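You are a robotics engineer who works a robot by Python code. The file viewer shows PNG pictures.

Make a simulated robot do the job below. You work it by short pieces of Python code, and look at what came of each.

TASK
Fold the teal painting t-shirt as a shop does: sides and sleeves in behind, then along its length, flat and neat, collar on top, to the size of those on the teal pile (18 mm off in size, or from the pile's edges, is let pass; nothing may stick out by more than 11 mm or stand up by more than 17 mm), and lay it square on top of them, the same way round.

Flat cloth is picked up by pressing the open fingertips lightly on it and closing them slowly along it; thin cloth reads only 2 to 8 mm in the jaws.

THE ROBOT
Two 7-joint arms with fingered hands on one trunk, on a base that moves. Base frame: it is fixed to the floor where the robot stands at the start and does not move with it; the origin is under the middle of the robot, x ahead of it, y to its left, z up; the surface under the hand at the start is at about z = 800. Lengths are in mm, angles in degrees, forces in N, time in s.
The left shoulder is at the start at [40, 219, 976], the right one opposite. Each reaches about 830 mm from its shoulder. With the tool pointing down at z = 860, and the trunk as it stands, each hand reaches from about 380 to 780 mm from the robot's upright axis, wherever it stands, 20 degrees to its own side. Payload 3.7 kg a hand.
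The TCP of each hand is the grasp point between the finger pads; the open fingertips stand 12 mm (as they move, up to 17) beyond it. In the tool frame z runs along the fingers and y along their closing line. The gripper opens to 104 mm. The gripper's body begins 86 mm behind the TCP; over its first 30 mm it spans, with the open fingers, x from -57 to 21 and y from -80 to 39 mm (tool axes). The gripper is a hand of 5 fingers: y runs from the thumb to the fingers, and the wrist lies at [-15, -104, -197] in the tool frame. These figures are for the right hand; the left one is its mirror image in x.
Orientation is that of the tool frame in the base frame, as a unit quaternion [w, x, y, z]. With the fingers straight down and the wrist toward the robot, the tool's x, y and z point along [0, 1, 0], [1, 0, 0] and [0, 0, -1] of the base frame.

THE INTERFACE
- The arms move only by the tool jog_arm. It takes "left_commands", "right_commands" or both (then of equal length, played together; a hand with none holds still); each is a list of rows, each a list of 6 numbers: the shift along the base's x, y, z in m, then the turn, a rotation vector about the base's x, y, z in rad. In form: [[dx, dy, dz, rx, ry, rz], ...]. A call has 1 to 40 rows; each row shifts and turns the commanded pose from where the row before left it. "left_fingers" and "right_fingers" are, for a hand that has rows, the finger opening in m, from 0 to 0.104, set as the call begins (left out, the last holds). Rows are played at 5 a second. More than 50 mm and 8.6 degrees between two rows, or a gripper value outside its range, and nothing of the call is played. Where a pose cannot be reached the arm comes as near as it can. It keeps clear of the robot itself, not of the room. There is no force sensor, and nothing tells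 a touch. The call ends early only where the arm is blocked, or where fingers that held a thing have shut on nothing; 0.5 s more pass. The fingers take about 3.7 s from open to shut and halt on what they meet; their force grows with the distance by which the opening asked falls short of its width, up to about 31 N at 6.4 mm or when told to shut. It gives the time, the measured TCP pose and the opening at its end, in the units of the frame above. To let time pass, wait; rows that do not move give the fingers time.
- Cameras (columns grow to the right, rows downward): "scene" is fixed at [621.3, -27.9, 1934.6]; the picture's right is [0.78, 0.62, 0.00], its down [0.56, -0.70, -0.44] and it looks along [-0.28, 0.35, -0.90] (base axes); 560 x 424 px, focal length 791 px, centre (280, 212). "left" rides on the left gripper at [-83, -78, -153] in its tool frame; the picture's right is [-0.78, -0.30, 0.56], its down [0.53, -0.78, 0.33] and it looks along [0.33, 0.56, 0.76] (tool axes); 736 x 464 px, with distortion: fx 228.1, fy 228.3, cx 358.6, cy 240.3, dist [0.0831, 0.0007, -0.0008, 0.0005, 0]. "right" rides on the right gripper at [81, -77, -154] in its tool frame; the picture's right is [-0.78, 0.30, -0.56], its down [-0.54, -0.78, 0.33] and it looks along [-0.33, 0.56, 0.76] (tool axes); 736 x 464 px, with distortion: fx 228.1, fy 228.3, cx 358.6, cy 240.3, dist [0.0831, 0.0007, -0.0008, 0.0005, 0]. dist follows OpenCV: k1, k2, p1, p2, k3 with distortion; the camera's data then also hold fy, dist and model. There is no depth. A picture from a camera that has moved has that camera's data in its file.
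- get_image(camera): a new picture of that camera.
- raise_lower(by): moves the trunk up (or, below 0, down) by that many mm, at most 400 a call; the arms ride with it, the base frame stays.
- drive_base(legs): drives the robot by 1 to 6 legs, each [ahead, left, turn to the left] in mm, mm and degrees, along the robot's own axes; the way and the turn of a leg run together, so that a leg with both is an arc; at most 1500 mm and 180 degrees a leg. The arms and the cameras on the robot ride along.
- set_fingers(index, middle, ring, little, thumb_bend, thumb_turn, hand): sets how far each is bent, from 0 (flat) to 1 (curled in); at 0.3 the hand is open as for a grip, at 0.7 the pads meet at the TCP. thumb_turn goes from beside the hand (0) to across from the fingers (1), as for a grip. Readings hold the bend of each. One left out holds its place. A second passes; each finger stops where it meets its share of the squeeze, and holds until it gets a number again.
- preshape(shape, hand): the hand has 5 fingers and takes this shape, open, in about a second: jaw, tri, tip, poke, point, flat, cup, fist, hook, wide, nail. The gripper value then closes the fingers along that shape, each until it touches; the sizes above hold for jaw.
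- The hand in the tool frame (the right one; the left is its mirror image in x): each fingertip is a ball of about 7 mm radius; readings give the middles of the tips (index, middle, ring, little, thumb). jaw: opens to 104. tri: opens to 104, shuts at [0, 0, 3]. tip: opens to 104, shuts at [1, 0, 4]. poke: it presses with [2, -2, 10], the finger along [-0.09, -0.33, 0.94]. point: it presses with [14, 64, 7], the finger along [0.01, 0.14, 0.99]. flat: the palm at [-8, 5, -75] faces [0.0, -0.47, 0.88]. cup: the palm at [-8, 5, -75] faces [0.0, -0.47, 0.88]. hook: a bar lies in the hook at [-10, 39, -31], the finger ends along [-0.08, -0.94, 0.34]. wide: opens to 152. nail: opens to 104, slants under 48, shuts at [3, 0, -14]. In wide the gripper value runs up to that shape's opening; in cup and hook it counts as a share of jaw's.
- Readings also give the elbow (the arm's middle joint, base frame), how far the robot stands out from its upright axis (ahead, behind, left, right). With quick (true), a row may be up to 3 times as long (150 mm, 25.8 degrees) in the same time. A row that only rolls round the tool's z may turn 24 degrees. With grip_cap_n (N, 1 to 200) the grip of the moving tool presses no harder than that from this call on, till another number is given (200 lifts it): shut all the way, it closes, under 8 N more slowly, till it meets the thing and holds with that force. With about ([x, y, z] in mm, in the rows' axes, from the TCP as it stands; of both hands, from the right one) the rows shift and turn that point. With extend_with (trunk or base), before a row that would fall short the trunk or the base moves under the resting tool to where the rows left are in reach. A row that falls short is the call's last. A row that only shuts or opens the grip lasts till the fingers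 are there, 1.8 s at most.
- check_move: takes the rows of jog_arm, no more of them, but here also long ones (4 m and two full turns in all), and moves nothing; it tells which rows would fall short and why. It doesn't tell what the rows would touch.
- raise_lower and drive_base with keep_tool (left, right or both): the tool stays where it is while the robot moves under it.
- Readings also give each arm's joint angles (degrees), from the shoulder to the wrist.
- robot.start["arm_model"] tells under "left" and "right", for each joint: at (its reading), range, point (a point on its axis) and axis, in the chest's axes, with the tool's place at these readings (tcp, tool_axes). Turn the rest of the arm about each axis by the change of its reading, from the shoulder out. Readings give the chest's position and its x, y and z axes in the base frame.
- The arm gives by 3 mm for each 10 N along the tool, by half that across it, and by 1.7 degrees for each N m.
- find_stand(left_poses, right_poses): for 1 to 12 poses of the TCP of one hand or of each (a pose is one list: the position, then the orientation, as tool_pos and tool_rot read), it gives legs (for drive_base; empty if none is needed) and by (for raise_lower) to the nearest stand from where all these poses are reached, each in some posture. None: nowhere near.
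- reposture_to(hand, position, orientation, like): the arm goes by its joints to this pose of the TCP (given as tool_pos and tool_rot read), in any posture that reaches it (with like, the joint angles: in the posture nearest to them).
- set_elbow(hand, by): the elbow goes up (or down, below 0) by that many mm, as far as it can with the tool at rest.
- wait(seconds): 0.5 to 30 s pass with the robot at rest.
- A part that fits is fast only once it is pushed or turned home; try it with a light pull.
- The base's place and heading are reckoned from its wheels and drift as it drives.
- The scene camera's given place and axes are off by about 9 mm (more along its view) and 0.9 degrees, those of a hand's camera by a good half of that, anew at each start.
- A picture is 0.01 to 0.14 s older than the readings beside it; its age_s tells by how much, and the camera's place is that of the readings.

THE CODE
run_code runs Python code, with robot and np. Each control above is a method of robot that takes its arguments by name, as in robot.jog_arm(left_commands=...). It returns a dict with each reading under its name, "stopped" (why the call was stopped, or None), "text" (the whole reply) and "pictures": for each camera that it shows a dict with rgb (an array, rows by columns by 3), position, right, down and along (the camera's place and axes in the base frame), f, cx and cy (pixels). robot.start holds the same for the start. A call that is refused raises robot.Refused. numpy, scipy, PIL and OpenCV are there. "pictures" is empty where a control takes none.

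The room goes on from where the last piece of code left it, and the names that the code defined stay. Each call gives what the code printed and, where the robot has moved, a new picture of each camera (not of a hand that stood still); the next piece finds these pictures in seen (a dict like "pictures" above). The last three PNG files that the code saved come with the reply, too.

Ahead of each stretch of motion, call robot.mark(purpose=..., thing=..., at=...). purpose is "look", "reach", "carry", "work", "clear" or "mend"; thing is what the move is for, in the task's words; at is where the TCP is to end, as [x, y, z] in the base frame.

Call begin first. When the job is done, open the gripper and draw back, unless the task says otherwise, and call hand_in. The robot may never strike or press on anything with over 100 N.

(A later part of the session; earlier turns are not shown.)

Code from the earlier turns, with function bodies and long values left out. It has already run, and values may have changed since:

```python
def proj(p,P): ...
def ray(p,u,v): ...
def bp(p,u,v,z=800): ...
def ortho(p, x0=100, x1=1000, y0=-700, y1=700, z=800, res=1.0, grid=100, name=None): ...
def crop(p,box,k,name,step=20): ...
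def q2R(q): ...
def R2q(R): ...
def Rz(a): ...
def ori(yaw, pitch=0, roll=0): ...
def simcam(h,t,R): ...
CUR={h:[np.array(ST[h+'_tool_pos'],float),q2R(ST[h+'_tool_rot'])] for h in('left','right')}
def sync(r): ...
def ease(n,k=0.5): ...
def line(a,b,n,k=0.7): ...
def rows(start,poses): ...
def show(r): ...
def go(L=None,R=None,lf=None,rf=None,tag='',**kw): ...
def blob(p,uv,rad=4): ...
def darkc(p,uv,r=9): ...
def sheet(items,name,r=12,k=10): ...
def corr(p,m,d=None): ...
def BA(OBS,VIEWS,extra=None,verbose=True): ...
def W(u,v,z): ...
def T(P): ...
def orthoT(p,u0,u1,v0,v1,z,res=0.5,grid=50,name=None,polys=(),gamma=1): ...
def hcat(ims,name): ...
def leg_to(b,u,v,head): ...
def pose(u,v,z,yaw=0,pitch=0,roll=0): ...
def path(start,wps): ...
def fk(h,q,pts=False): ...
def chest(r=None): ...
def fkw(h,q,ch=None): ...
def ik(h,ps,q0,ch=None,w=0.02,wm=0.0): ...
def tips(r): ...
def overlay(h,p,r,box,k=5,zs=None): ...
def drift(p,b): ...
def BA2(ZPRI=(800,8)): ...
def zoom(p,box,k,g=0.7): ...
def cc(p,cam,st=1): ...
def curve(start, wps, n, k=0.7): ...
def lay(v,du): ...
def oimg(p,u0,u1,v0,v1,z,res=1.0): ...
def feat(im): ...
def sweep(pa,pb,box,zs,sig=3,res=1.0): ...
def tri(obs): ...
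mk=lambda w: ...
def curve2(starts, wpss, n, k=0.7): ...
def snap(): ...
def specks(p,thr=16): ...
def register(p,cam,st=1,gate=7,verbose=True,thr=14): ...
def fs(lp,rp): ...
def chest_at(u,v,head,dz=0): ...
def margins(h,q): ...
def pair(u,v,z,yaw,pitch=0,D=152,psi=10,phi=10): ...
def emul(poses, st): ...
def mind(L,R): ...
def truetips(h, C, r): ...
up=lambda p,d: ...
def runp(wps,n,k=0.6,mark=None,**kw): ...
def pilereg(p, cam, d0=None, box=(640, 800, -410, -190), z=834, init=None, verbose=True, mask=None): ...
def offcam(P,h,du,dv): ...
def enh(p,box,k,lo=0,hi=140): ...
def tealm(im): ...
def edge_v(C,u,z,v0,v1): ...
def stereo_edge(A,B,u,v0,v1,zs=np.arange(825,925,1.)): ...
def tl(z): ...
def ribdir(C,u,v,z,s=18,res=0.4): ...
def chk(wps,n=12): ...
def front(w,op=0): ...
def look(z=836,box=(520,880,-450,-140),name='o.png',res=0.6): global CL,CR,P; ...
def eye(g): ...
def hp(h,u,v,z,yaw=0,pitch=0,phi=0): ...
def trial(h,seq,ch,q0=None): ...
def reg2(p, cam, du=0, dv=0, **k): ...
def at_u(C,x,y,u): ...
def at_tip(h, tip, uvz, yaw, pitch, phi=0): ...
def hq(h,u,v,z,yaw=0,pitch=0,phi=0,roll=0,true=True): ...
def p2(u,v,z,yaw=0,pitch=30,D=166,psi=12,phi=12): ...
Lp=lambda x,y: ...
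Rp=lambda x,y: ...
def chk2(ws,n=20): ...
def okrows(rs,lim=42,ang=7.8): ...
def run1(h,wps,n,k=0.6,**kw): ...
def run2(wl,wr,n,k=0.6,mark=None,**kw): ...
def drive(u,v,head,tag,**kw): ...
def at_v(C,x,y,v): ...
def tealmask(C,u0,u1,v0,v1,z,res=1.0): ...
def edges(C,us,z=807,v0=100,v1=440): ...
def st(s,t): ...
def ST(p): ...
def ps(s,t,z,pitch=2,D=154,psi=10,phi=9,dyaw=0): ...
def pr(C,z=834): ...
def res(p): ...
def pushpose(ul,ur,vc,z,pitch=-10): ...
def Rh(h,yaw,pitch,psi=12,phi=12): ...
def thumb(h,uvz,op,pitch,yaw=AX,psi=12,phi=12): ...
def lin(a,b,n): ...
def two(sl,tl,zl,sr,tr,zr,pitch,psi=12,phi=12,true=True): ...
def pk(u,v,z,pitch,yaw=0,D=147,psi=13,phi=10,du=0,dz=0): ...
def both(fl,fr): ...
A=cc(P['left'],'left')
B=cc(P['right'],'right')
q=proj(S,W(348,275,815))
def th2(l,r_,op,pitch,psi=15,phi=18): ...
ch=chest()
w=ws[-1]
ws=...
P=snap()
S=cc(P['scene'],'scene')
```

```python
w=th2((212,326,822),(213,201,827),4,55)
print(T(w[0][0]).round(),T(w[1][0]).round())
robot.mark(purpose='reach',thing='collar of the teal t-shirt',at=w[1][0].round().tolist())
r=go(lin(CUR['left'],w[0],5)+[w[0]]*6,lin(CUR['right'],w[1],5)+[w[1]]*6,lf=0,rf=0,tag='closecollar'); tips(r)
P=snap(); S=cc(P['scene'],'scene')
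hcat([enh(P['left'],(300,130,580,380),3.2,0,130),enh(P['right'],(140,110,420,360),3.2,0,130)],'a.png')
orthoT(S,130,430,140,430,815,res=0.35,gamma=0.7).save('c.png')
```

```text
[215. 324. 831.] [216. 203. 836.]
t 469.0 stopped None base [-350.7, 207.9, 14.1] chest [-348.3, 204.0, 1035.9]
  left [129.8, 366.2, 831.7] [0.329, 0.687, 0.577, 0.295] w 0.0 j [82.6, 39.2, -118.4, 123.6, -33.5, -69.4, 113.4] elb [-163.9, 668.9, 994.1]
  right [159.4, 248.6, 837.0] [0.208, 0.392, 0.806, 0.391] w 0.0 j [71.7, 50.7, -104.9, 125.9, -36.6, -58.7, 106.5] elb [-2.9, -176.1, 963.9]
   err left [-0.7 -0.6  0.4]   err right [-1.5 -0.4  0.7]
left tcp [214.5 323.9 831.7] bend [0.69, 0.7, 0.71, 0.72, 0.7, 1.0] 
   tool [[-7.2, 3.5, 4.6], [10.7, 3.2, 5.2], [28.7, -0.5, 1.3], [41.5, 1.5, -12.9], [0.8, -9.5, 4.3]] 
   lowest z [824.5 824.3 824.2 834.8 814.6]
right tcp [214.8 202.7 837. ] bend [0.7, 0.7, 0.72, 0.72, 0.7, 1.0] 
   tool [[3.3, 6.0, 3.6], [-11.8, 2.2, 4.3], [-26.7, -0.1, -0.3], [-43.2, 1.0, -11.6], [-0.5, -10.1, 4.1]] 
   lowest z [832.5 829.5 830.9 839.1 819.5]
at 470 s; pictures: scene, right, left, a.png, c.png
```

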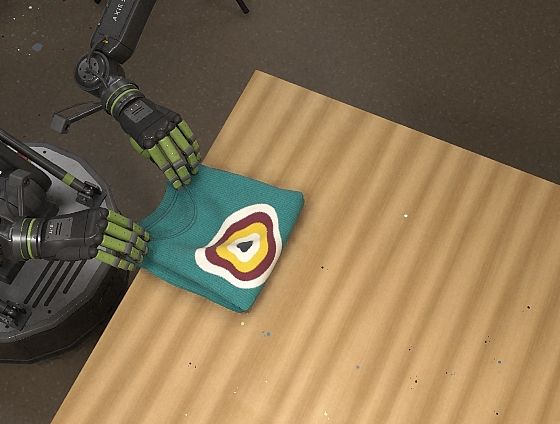

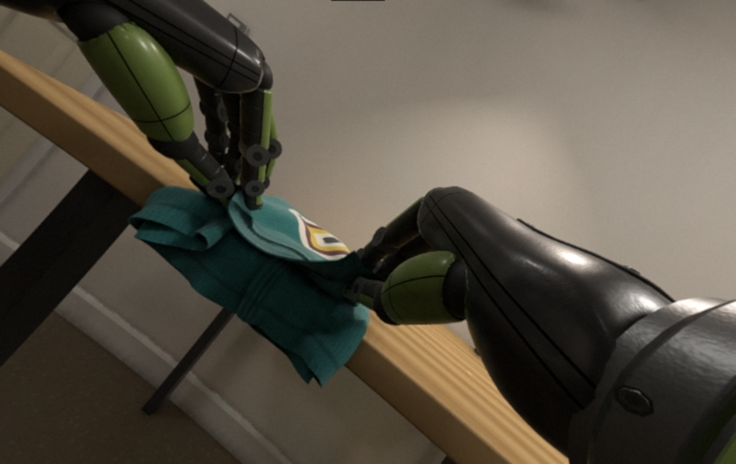

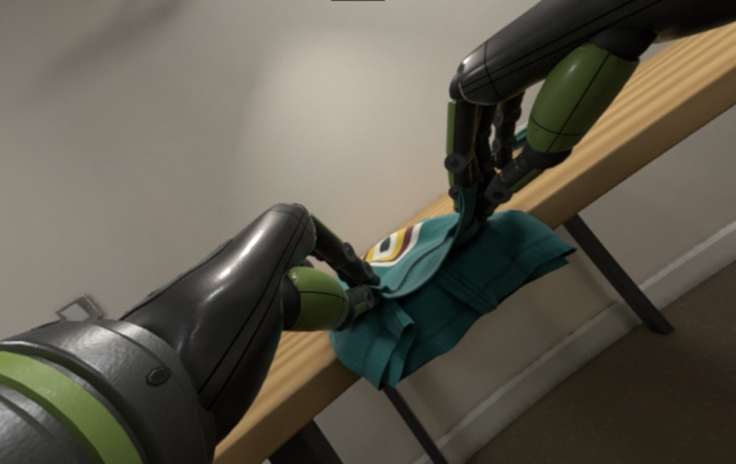

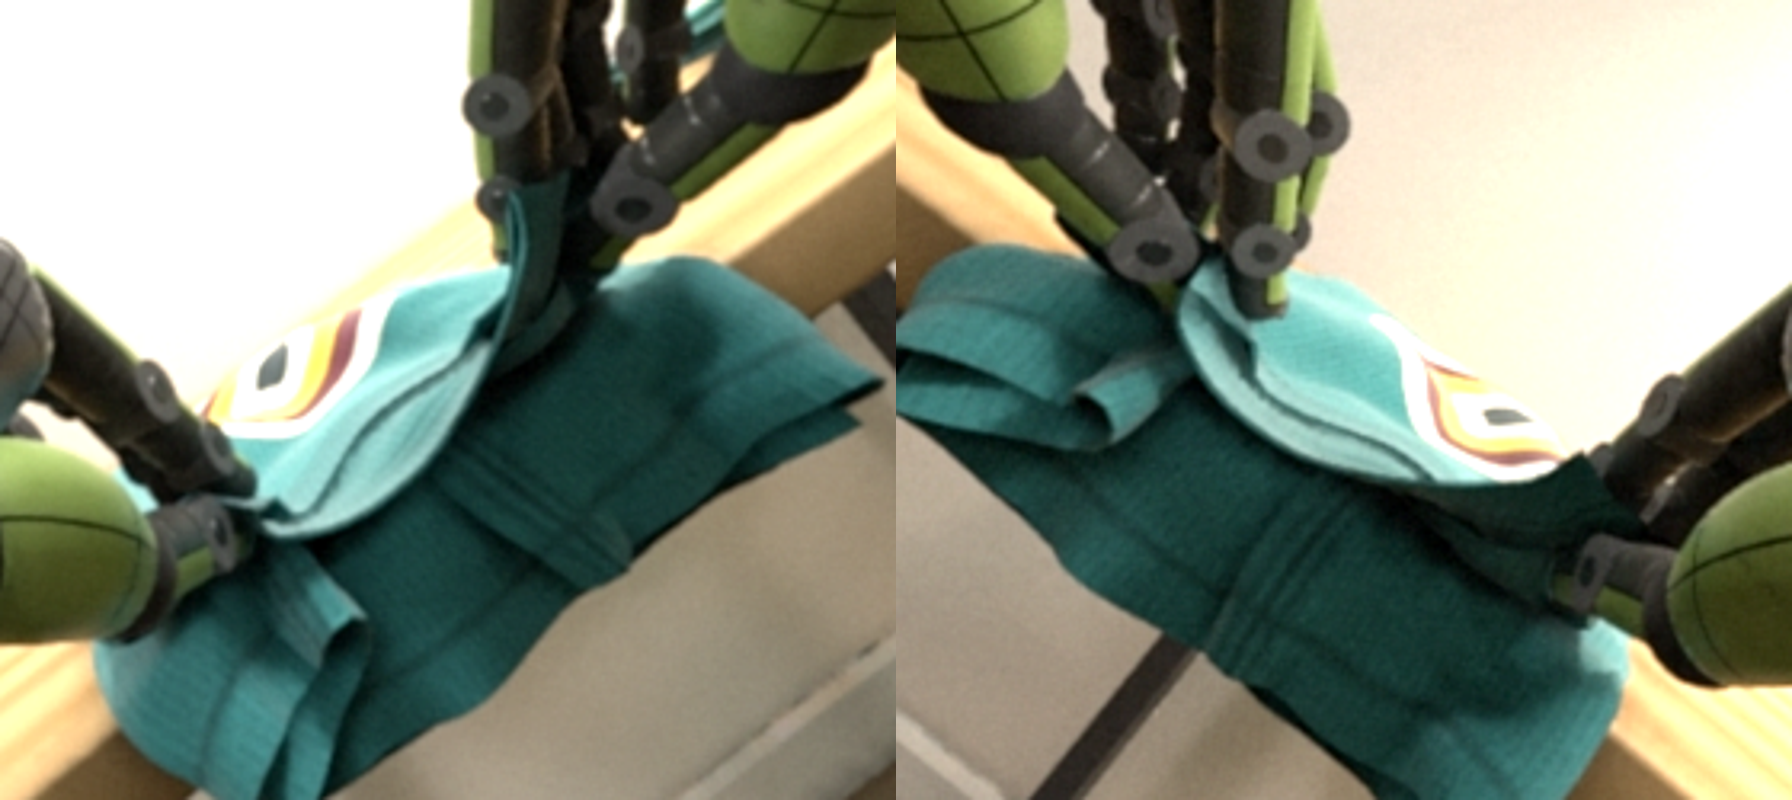

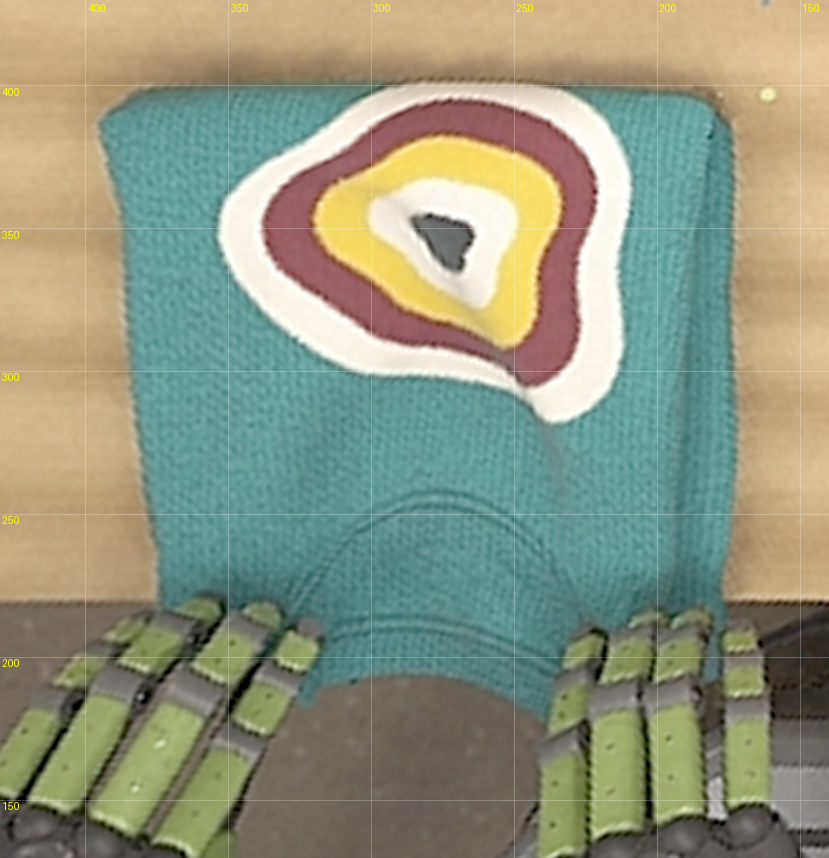

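```python
def tc2(l,r_,pitch,psi=15,phi=18): return [(W(*l),Rh('left',0,pitch,psi,phi)),(W(*r_),Rh('right',0,pitch,psi,phi))]
ws=[tc2((219,327,862),(219,200,865),56),tc2((230,331,915),(228,197,916),58,14,16)]
r=run2([w[0] for w in ws],[w[1] for w in ws],10,mark=('work','collar of the teal t-shirt'),tag='collarup')
P=snap(); S=cc(P['scene'],'scene')
hcat([enh(P['left'],(300,130,640,440),2.6,0,120),enh(P['right'],(100,110,440,420),2.6,0,120)],'a.png')
orthoT(S,130,430,140,430,815,res=0.35,gamma=0.7).save('c.png')
```

```text
t 472.0 stopped None base [-350.7, 207.9, 14.1] chest [-348.2, 204.0, 1036.7]
  left [142.8, 376.0, 915.7] [0.334, 0.672, 0.575, 0.326] w 0.0 j [91.6, 41.9, -112.9, 128.3, -23.3, -68.7, 107.2] elb [-172.0, 678.8, 1035.9]
  right [172.9, 246.0, 916.5] [0.237, 0.398, 0.79, 0.402] w 0.0 j [80.7, 52.3, -100.9, 130.7, -25.2, -60.4, 99.8] elb [1.1, -180.0, 999.9]
   err left [-0.3 -0.8  0.7]   err right [-0.7 -0.3  0.5]
left tcp [229.5 330.3 915.7] bend [0.69, 0.71, 0.71, 0.72, 0.7, 1.0] 
   tool [[-7.4, 2.9, 4.2], [7.7, 4.0, 4.8], [28.7, -0.5, 1.3], [41.5, 1.5, -12.9], [0.6, -7.7, 4.5]] 
   lowest z [908.3 909.7 909.1 919.5 899.8]
right tcp [227.3 196.9 916.5] bend [0.67, 0.71, 0.72, 0.72, 0.7, 1.0] 
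   tool [[6.5, 7.1, 5.3], [-12.2, 0.1, 3.2], [-26.7, -0.1, -0.3], [-43.2, 1.0, -11.6], [1.0, -7.8, 3.9]] 
   lowest z [912.  908.4 911.  919.2 900.8]
at 472 s; pictures: scene, right, left, a.png, c.png
```

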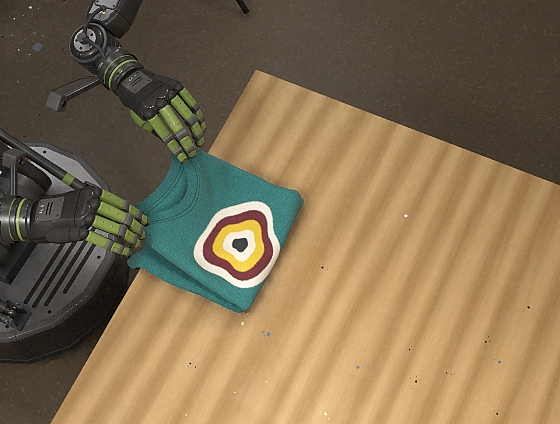

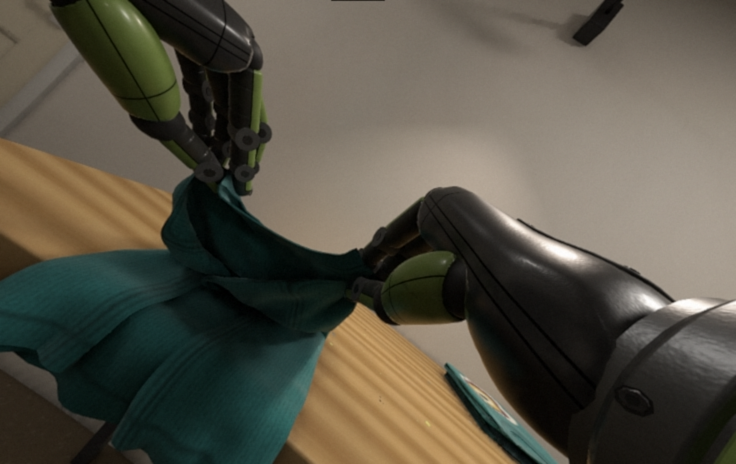

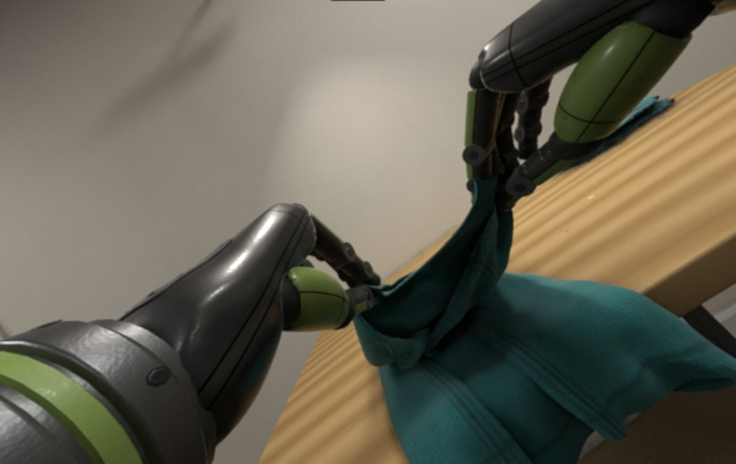

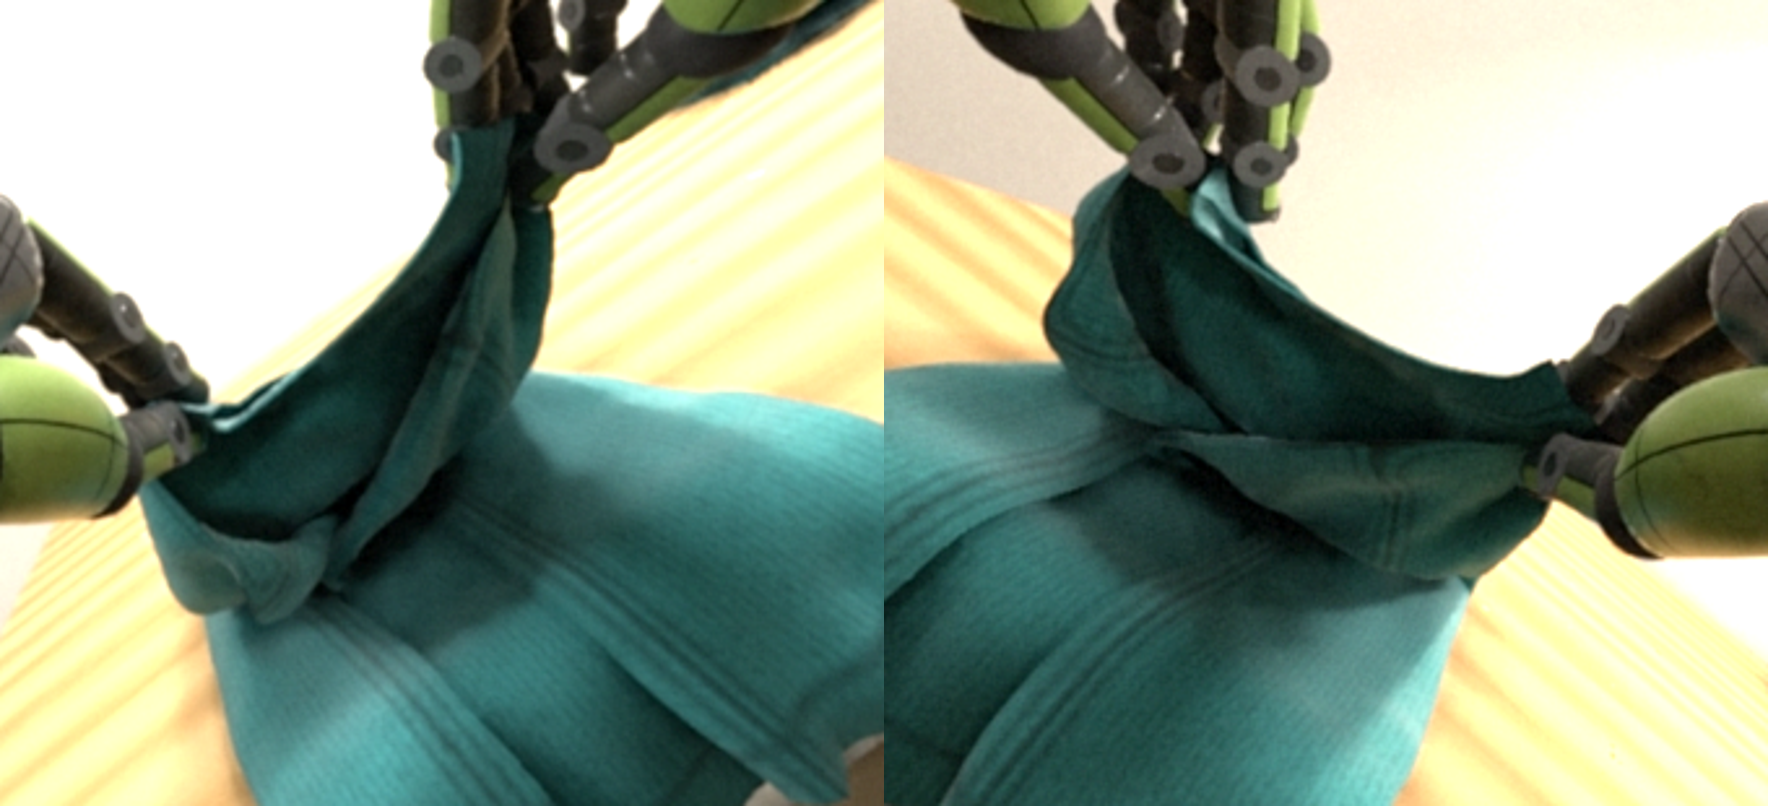

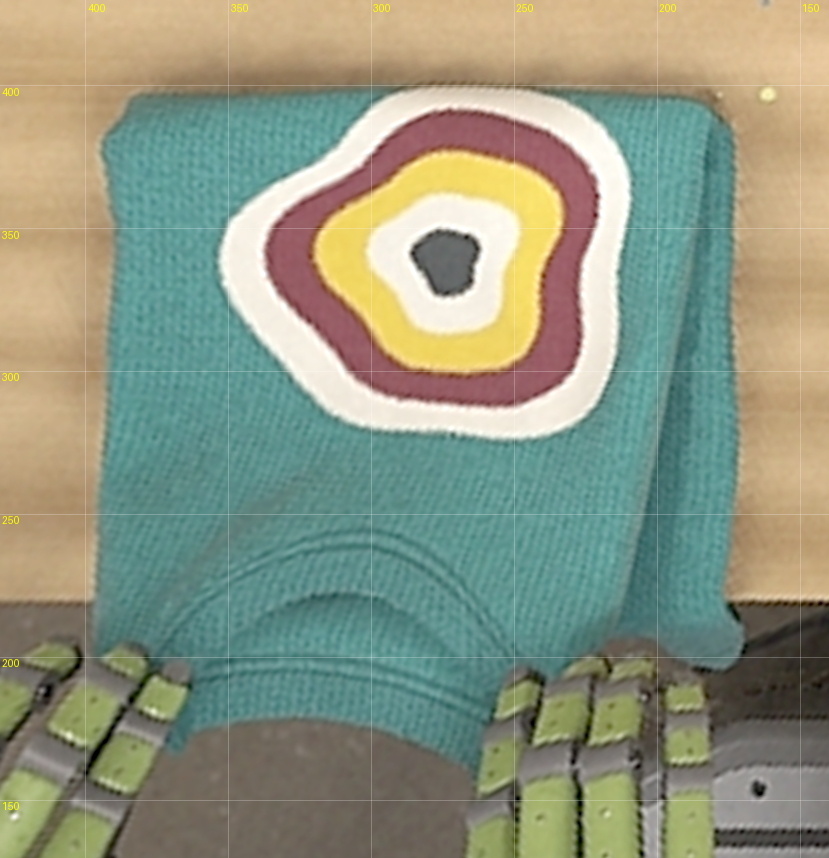

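```python
ws=[tc2((193,331,905),(193,197,906),56,14,16)]
r=run2([w[0] for w in ws],[w[1] for w in ws],7,mark=('work','collar of the teal t-shirt'),tag='collarpull')
P=snap(); S=cc(P['scene'],'scene')
hcat([enh(P['left'],(300,130,640,440),2.6,0,120),enh(P['right'],(100,110,440,420),2.6,0,120)],'a.png')
orthoT(S,130,430,140,430,815,res=0.35,gamma=0.7).save('c.png')
```

```text
t 474.0 stopped None base [-350.7, 207.9, 14.1] chest [-348.4, 204.0, 1036.3]
  left [106.7, 366.9, 904.8] [0.326, 0.674, 0.585, 0.312] w 0.0 j [90.1, 42.2, -113.9, 135.0, -22.6, -75.1, 105.2] elb [-173.0, 680.2, 1029.0]
  right [138.8, 237.5, 906.0] [0.222, 0.402, 0.795, 0.395] w 0.0 j [78.1, 54.1, -101.3, 137.0, -25.5, -64.6, 98.1] elb [-6.1, -188.9, 990.8]
   err left [-0.5 -1.  -0.2]   err right [-0.8 -0.3  0. ]
left tcp [192.3 330.2 904.8] bend [0.69, 0.7, 0.71, 0.72, 0.7, 1.0] 
   tool [[-7.4, 2.9, 4.2], [7.7, 4.0, 4.8], [28.7, -0.5, 1.3], [41.5, 1.5, -12.9], [0.6, -7.7, 4.5]] 
   lowest z [897.4 898.5 897.8 908.3 889. ]
right tcp [192.1 196.9 906. ] bend [0.67, 0.71, 0.72, 0.72, 0.7, 1.0] 
   tool [[6.5, 7.1, 5.3], [-12.2, 0.1, 3.2], [-26.7, -0.1, -0.3], [-43.2, 1.0, -11.6], [1.0, -7.8, 3.9]] 
   lowest z [901.4 897.6 900.  908.2 890.4]
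at 475 s; pictures: scene, right, left, a.png, c.png
```

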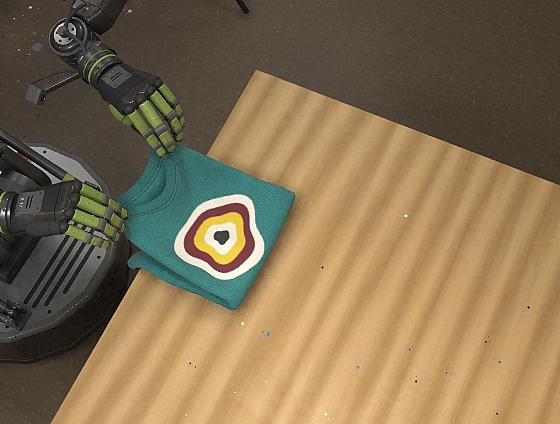

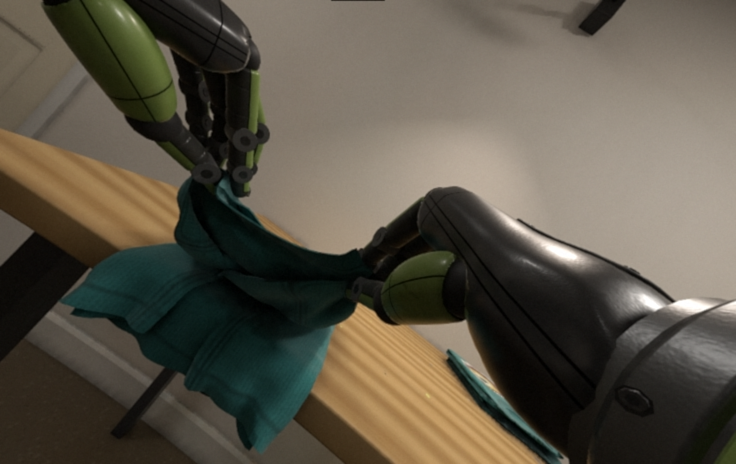

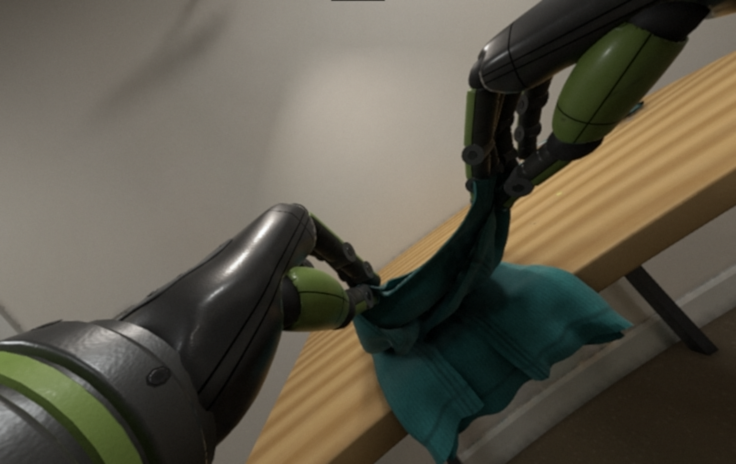

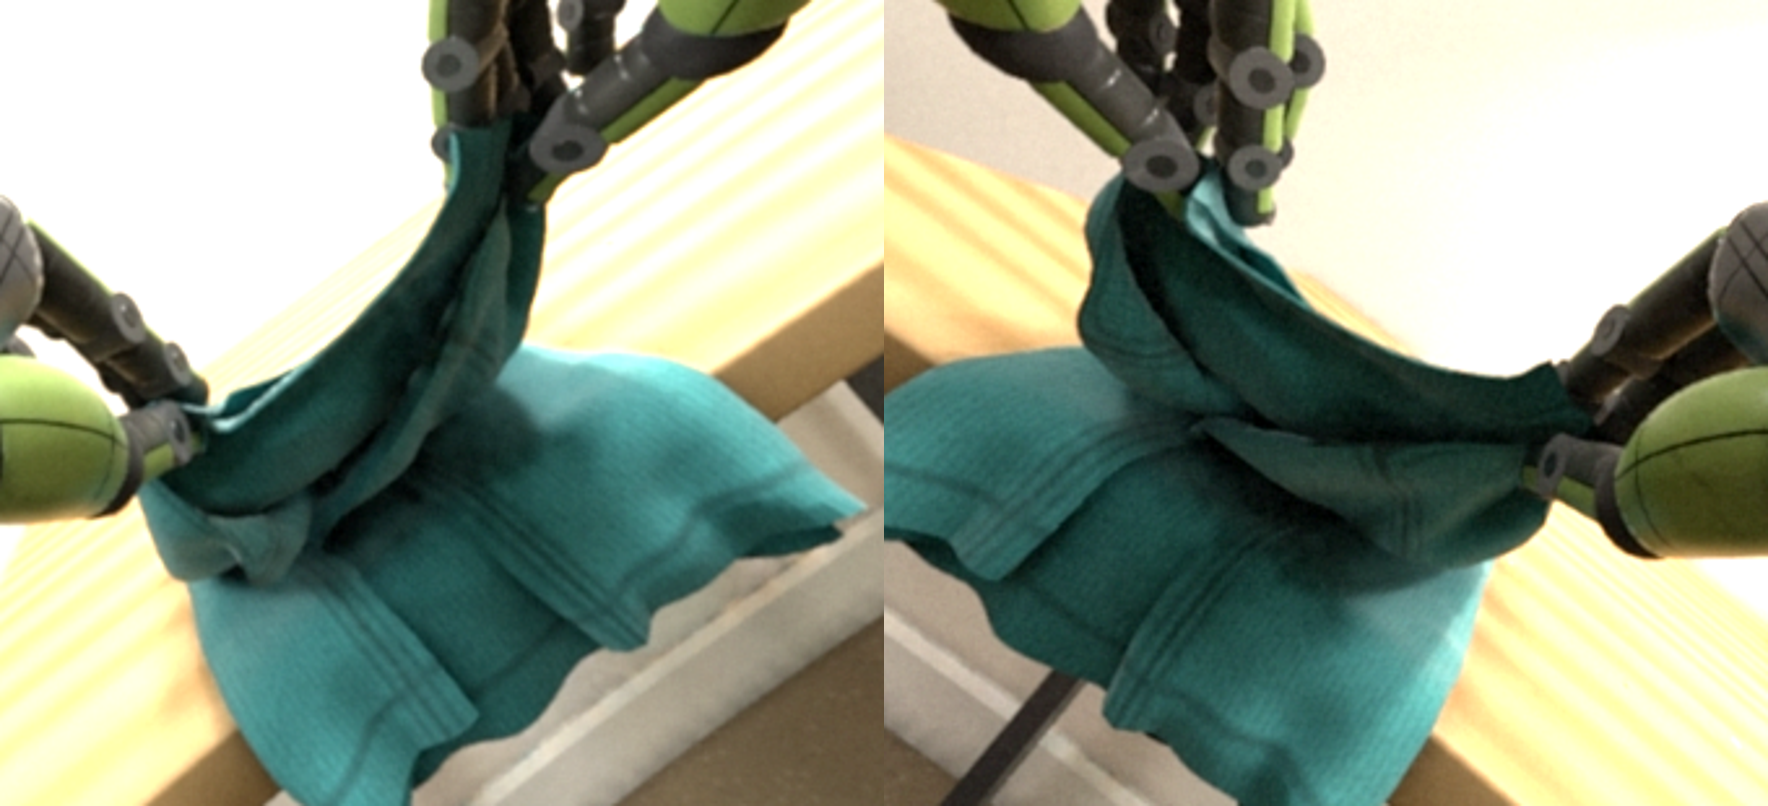

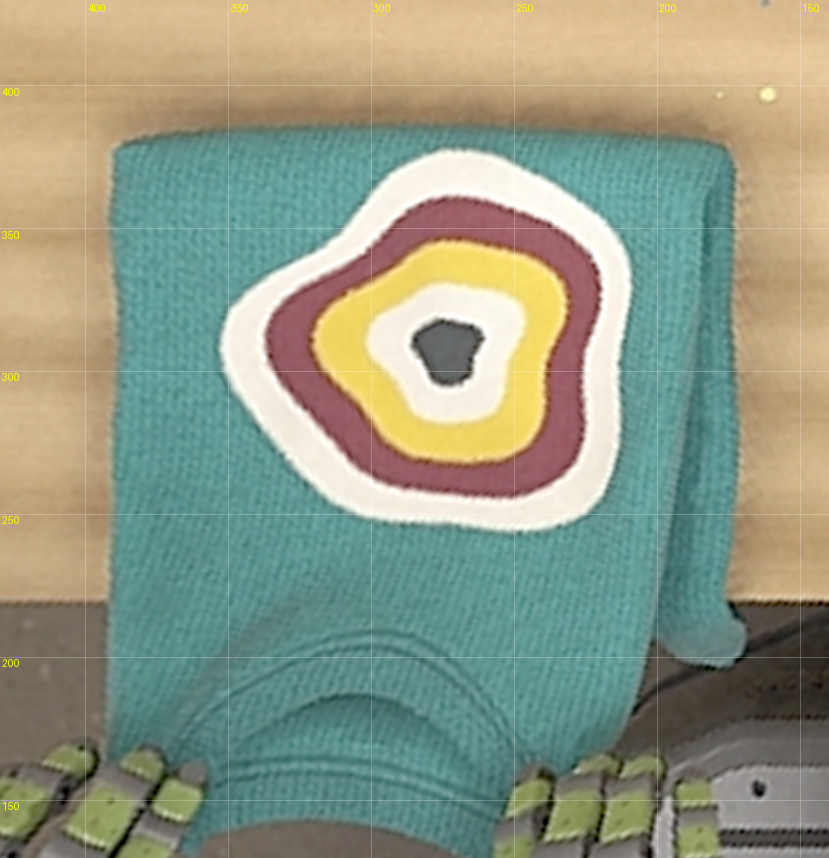

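```python
ws=[tc2((183,330,868),(183,196,869),57,14,16),tc2((180,330,826),(180,196,827),60,14,16)]
r=run2([w[0] for w in ws],[w[1] for w in ws],8,mark=('work','collar of the teal t-shirt'),tag='collardown')
P=snap(); S=cc(P['scene'],'scene')
hcat([enh(P['left'],(280,110,640,400),2.5,0,130),enh(P['right'],(96,80,456,370),2.5,0,130)],'a.png')
orthoT(S,110,410,140,430,820,res=0.35,gamma=0.7).save('c.png')
```

```text
t 476.5 stopped None base [-350.7, 207.9, 14.1] chest [-348.5, 203.5, 1035.7]
  left [94.0, 362.7, 825.5] [0.338, 0.666, 0.571, 0.339] w 0.0 j [77.9, 38.3, -121.6, 127.7, -42.5, -80.7, 110.5] elb [-165.0, 665.0, 971.0]
  right [125.7, 233.7, 826.5] [0.246, 0.393, 0.784, 0.412] w 0.0 j [65.2, 51.3, -107.5, 129.7, -48.7, -67.9, 106.1] elb [-13.8, -180.9, 941.1]
   err left [-0.8 -1.  -0.5]   err right [-1.5 -0.  -0.5]
left tcp [179.  329.2 825.5] bend [0.69, 0.7, 0.71, 0.72, 0.7, 1.0] 
   tool [[-7.4, 2.9, 4.2], [7.7, 4.0, 4.8], [28.7, -0.5, 1.3], [41.5, 1.5, -12.9], [0.9, -6.8, 3.6]] 
   lowest z [818.2 819.8 819.3 829.5 810.9]
right tcp [178.5 196.3 826.5] bend [0.67, 0.71, 0.72, 0.72, 0.7, 1.0] 
   tool [[6.5, 7.1, 5.3], [-12.2, 0.1, 3.2], [-26.7, -0.1, -0.3], [-43.2, 1.0, -11.6], [1.0, -7.8, 3.9]] 
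   lowest z [822.2 818.6 821.2 829.3 810.8]
at 477 s; pictures: scene, right, left, a.png, c.png
```

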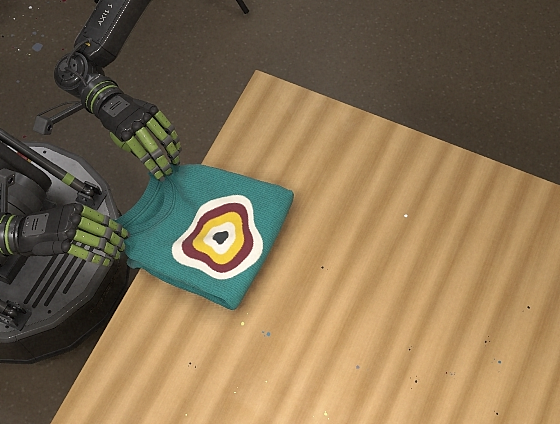

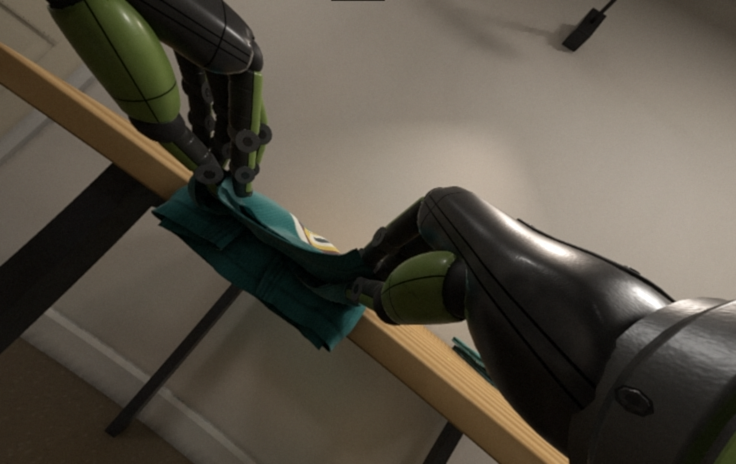

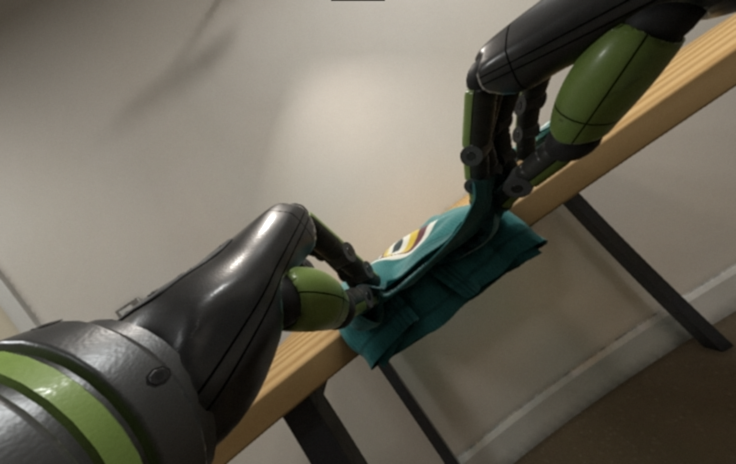

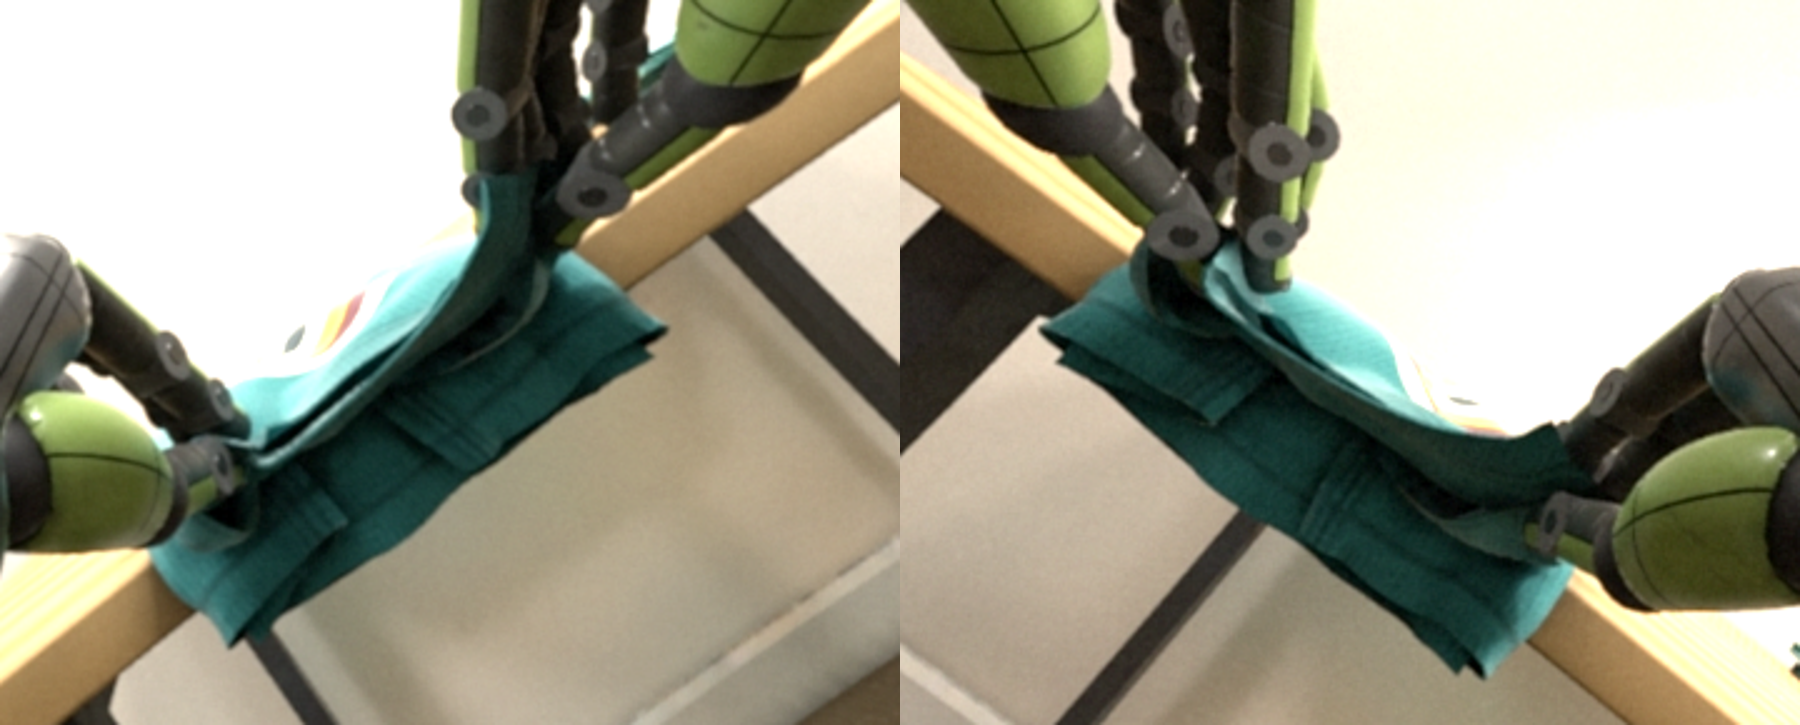

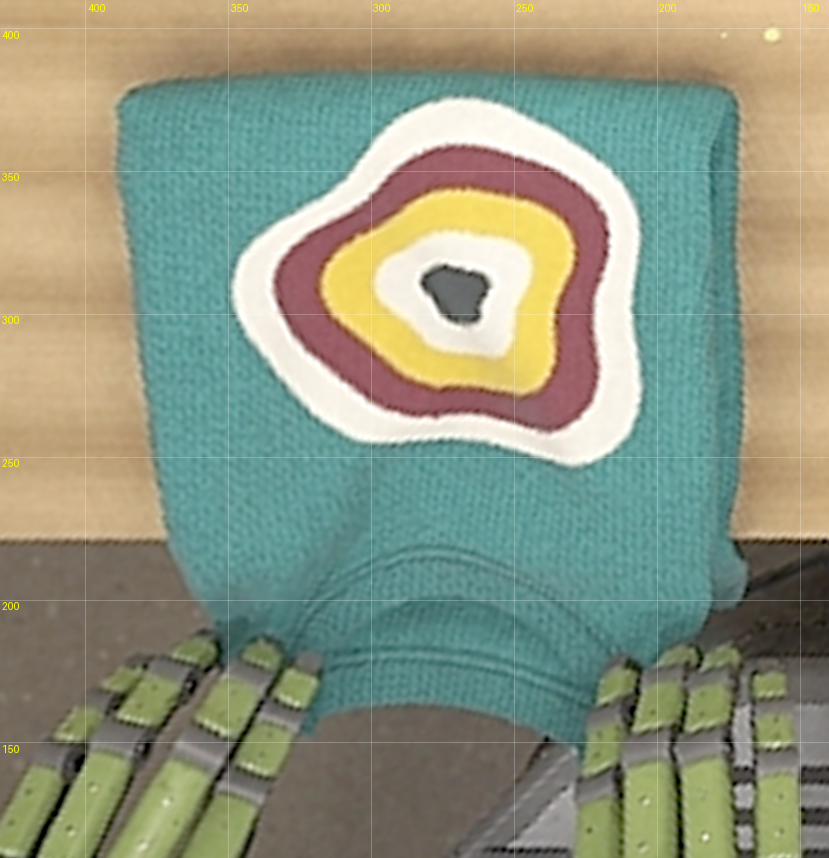

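```python
A=cc(P['left'],'left'); B=cc(P['right'],'right')
hcat([zoom(P['left'],(350,190,470,300),7,1.0),zoom(P['right'],(240,180,360,290),7,1.0)],'a.png')
e=darkc(P['scene'],(222,237)); print(e)
print(tri([(S,e),(A,(398,245))]),tri([(S,e),(B,(323,240))]))
print(T(A['position']).round(),T(B['position']).round())
for z in(820,830,840,850): print(z,[proj(A,W(u,v,z)).round().tolist() for u,v in((310,270),(310,220),(370,270))],[proj(B,W(u,v,z)).round().tolist() for u,v in((310,270),(280,330),(370,270))])
```

```text
[220.45       236.51428571]
(array([310.1, 266.8, 829.3]), [array([-0. ,  0.1]), array([-0.2,  0.1])]) (array([312.8, 260.1, 835.9]), [array([-0.7,  2.6]), array([-1.5, -2.6])])
[-14. 314. 845.] [ -4. 210. 837.]
820 [[400.0, 252.0], [429.0, 230.0], [394.0, 252.0]] [[308.0, 242.0], [264.0, 211.0], [315.0, 245.0]]
830 [[396.0, 246.0], [424.0, 225.0], [391.0, 248.0]] [[313.0, 236.0], [269.0, 205.0], [319.0, 240.0]]
840 [[391.0, 240.0], [420.0, 219.0], [387.0, 243.0]] [[317.0, 231.0], [274.0, 199.0], [323.0, 235.0]]
850 [[387.0, 235.0], [416.0, 214.0], [384.0, 238.0]] [[322.0, 225.0], [280.0, 192.0], [326.0, 230.0]]
at 477 s; pictures: a.png
```

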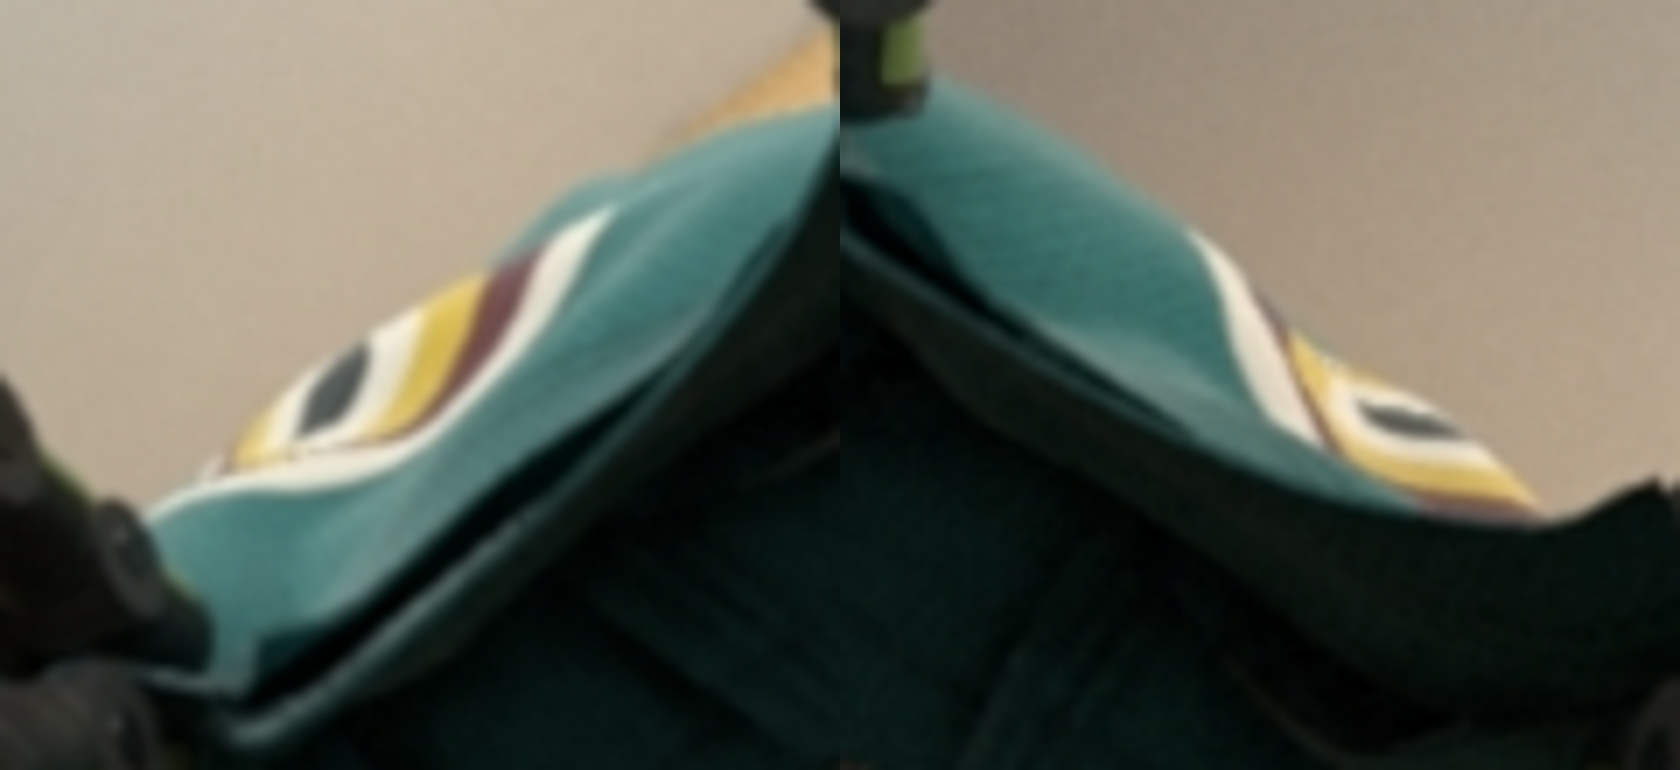

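```python
ws=[tc2((180,331,858),(180,195,859),58,14,16),tc2((169,331,858),(169,195,859),58,14,16),tc2((165,331,826),(165,195,827),60,14,16)]
r=run2([w[0] for w in ws],[w[1] for w in ws],10,mark=('work','collar of the teal t-shirt'),tag='collarpull2')
P=snap(); S=cc(P['scene'],'scene')
hcat([enh(P['left'],(280,110,640,400),2.5,0,130),enh(P['right'],(96,80,456,370),2.5,0,130)],'a.png')
orthoT(S,110,410,140,430,820,res=0.35,gamma=0.7).save('c.png')
```

```text
t 479.0 stopped None base [-350.7, 207.9, 14.1] chest [-348.5, 203.5, 1036.0]
  left [78.9, 360.7, 825.2] [0.34, 0.666, 0.572, 0.338] w 0.0 j [77.0, 38.6, -122.6, 130.0, -43.9, -83.1, 109.6] elb [-168.1, 666.0, 967.9]
  right [111.9, 229.2, 827.3] [0.246, 0.392, 0.786, 0.41] w 0.0 j [64.9, 51.9, -109.0, 132.2, -49.6, -69.8, 104.9] elb [-16.9, -184.1, 942.0]
   err left [-1.1 -0.4 -0.8]   err right [-1.   0.1  0.3]
left tcp [163.8 330.9 825.2] bend [0.69, 0.7, 0.71, 0.72, 0.7, 1.0] 
   tool [[-7.4, 2.9, 4.2], [7.7, 4.0, 4.8], [28.7, -0.5, 1.3], [41.5, 1.5, -12.9], [0.9, -6.8, 3.6]] 
   lowest z [817.9 819.4 818.8 829.  810.6]
right tcp [164.  195.3 827.3] bend [0.67, 0.71, 0.72, 0.72, 0.7, 1.0] 
   tool [[6.5, 7.1, 5.3], [-12.2, 0.1, 3.2], [-26.7, -0.1, -0.3], [-43.2, 1.0, -11.6], [1.0, -7.8, 3.9]] 
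   lowest z [822.9 819.4 822.1 830.3 811.6]
at 479 s; pictures: scene, right, left, a.png, c.png
```

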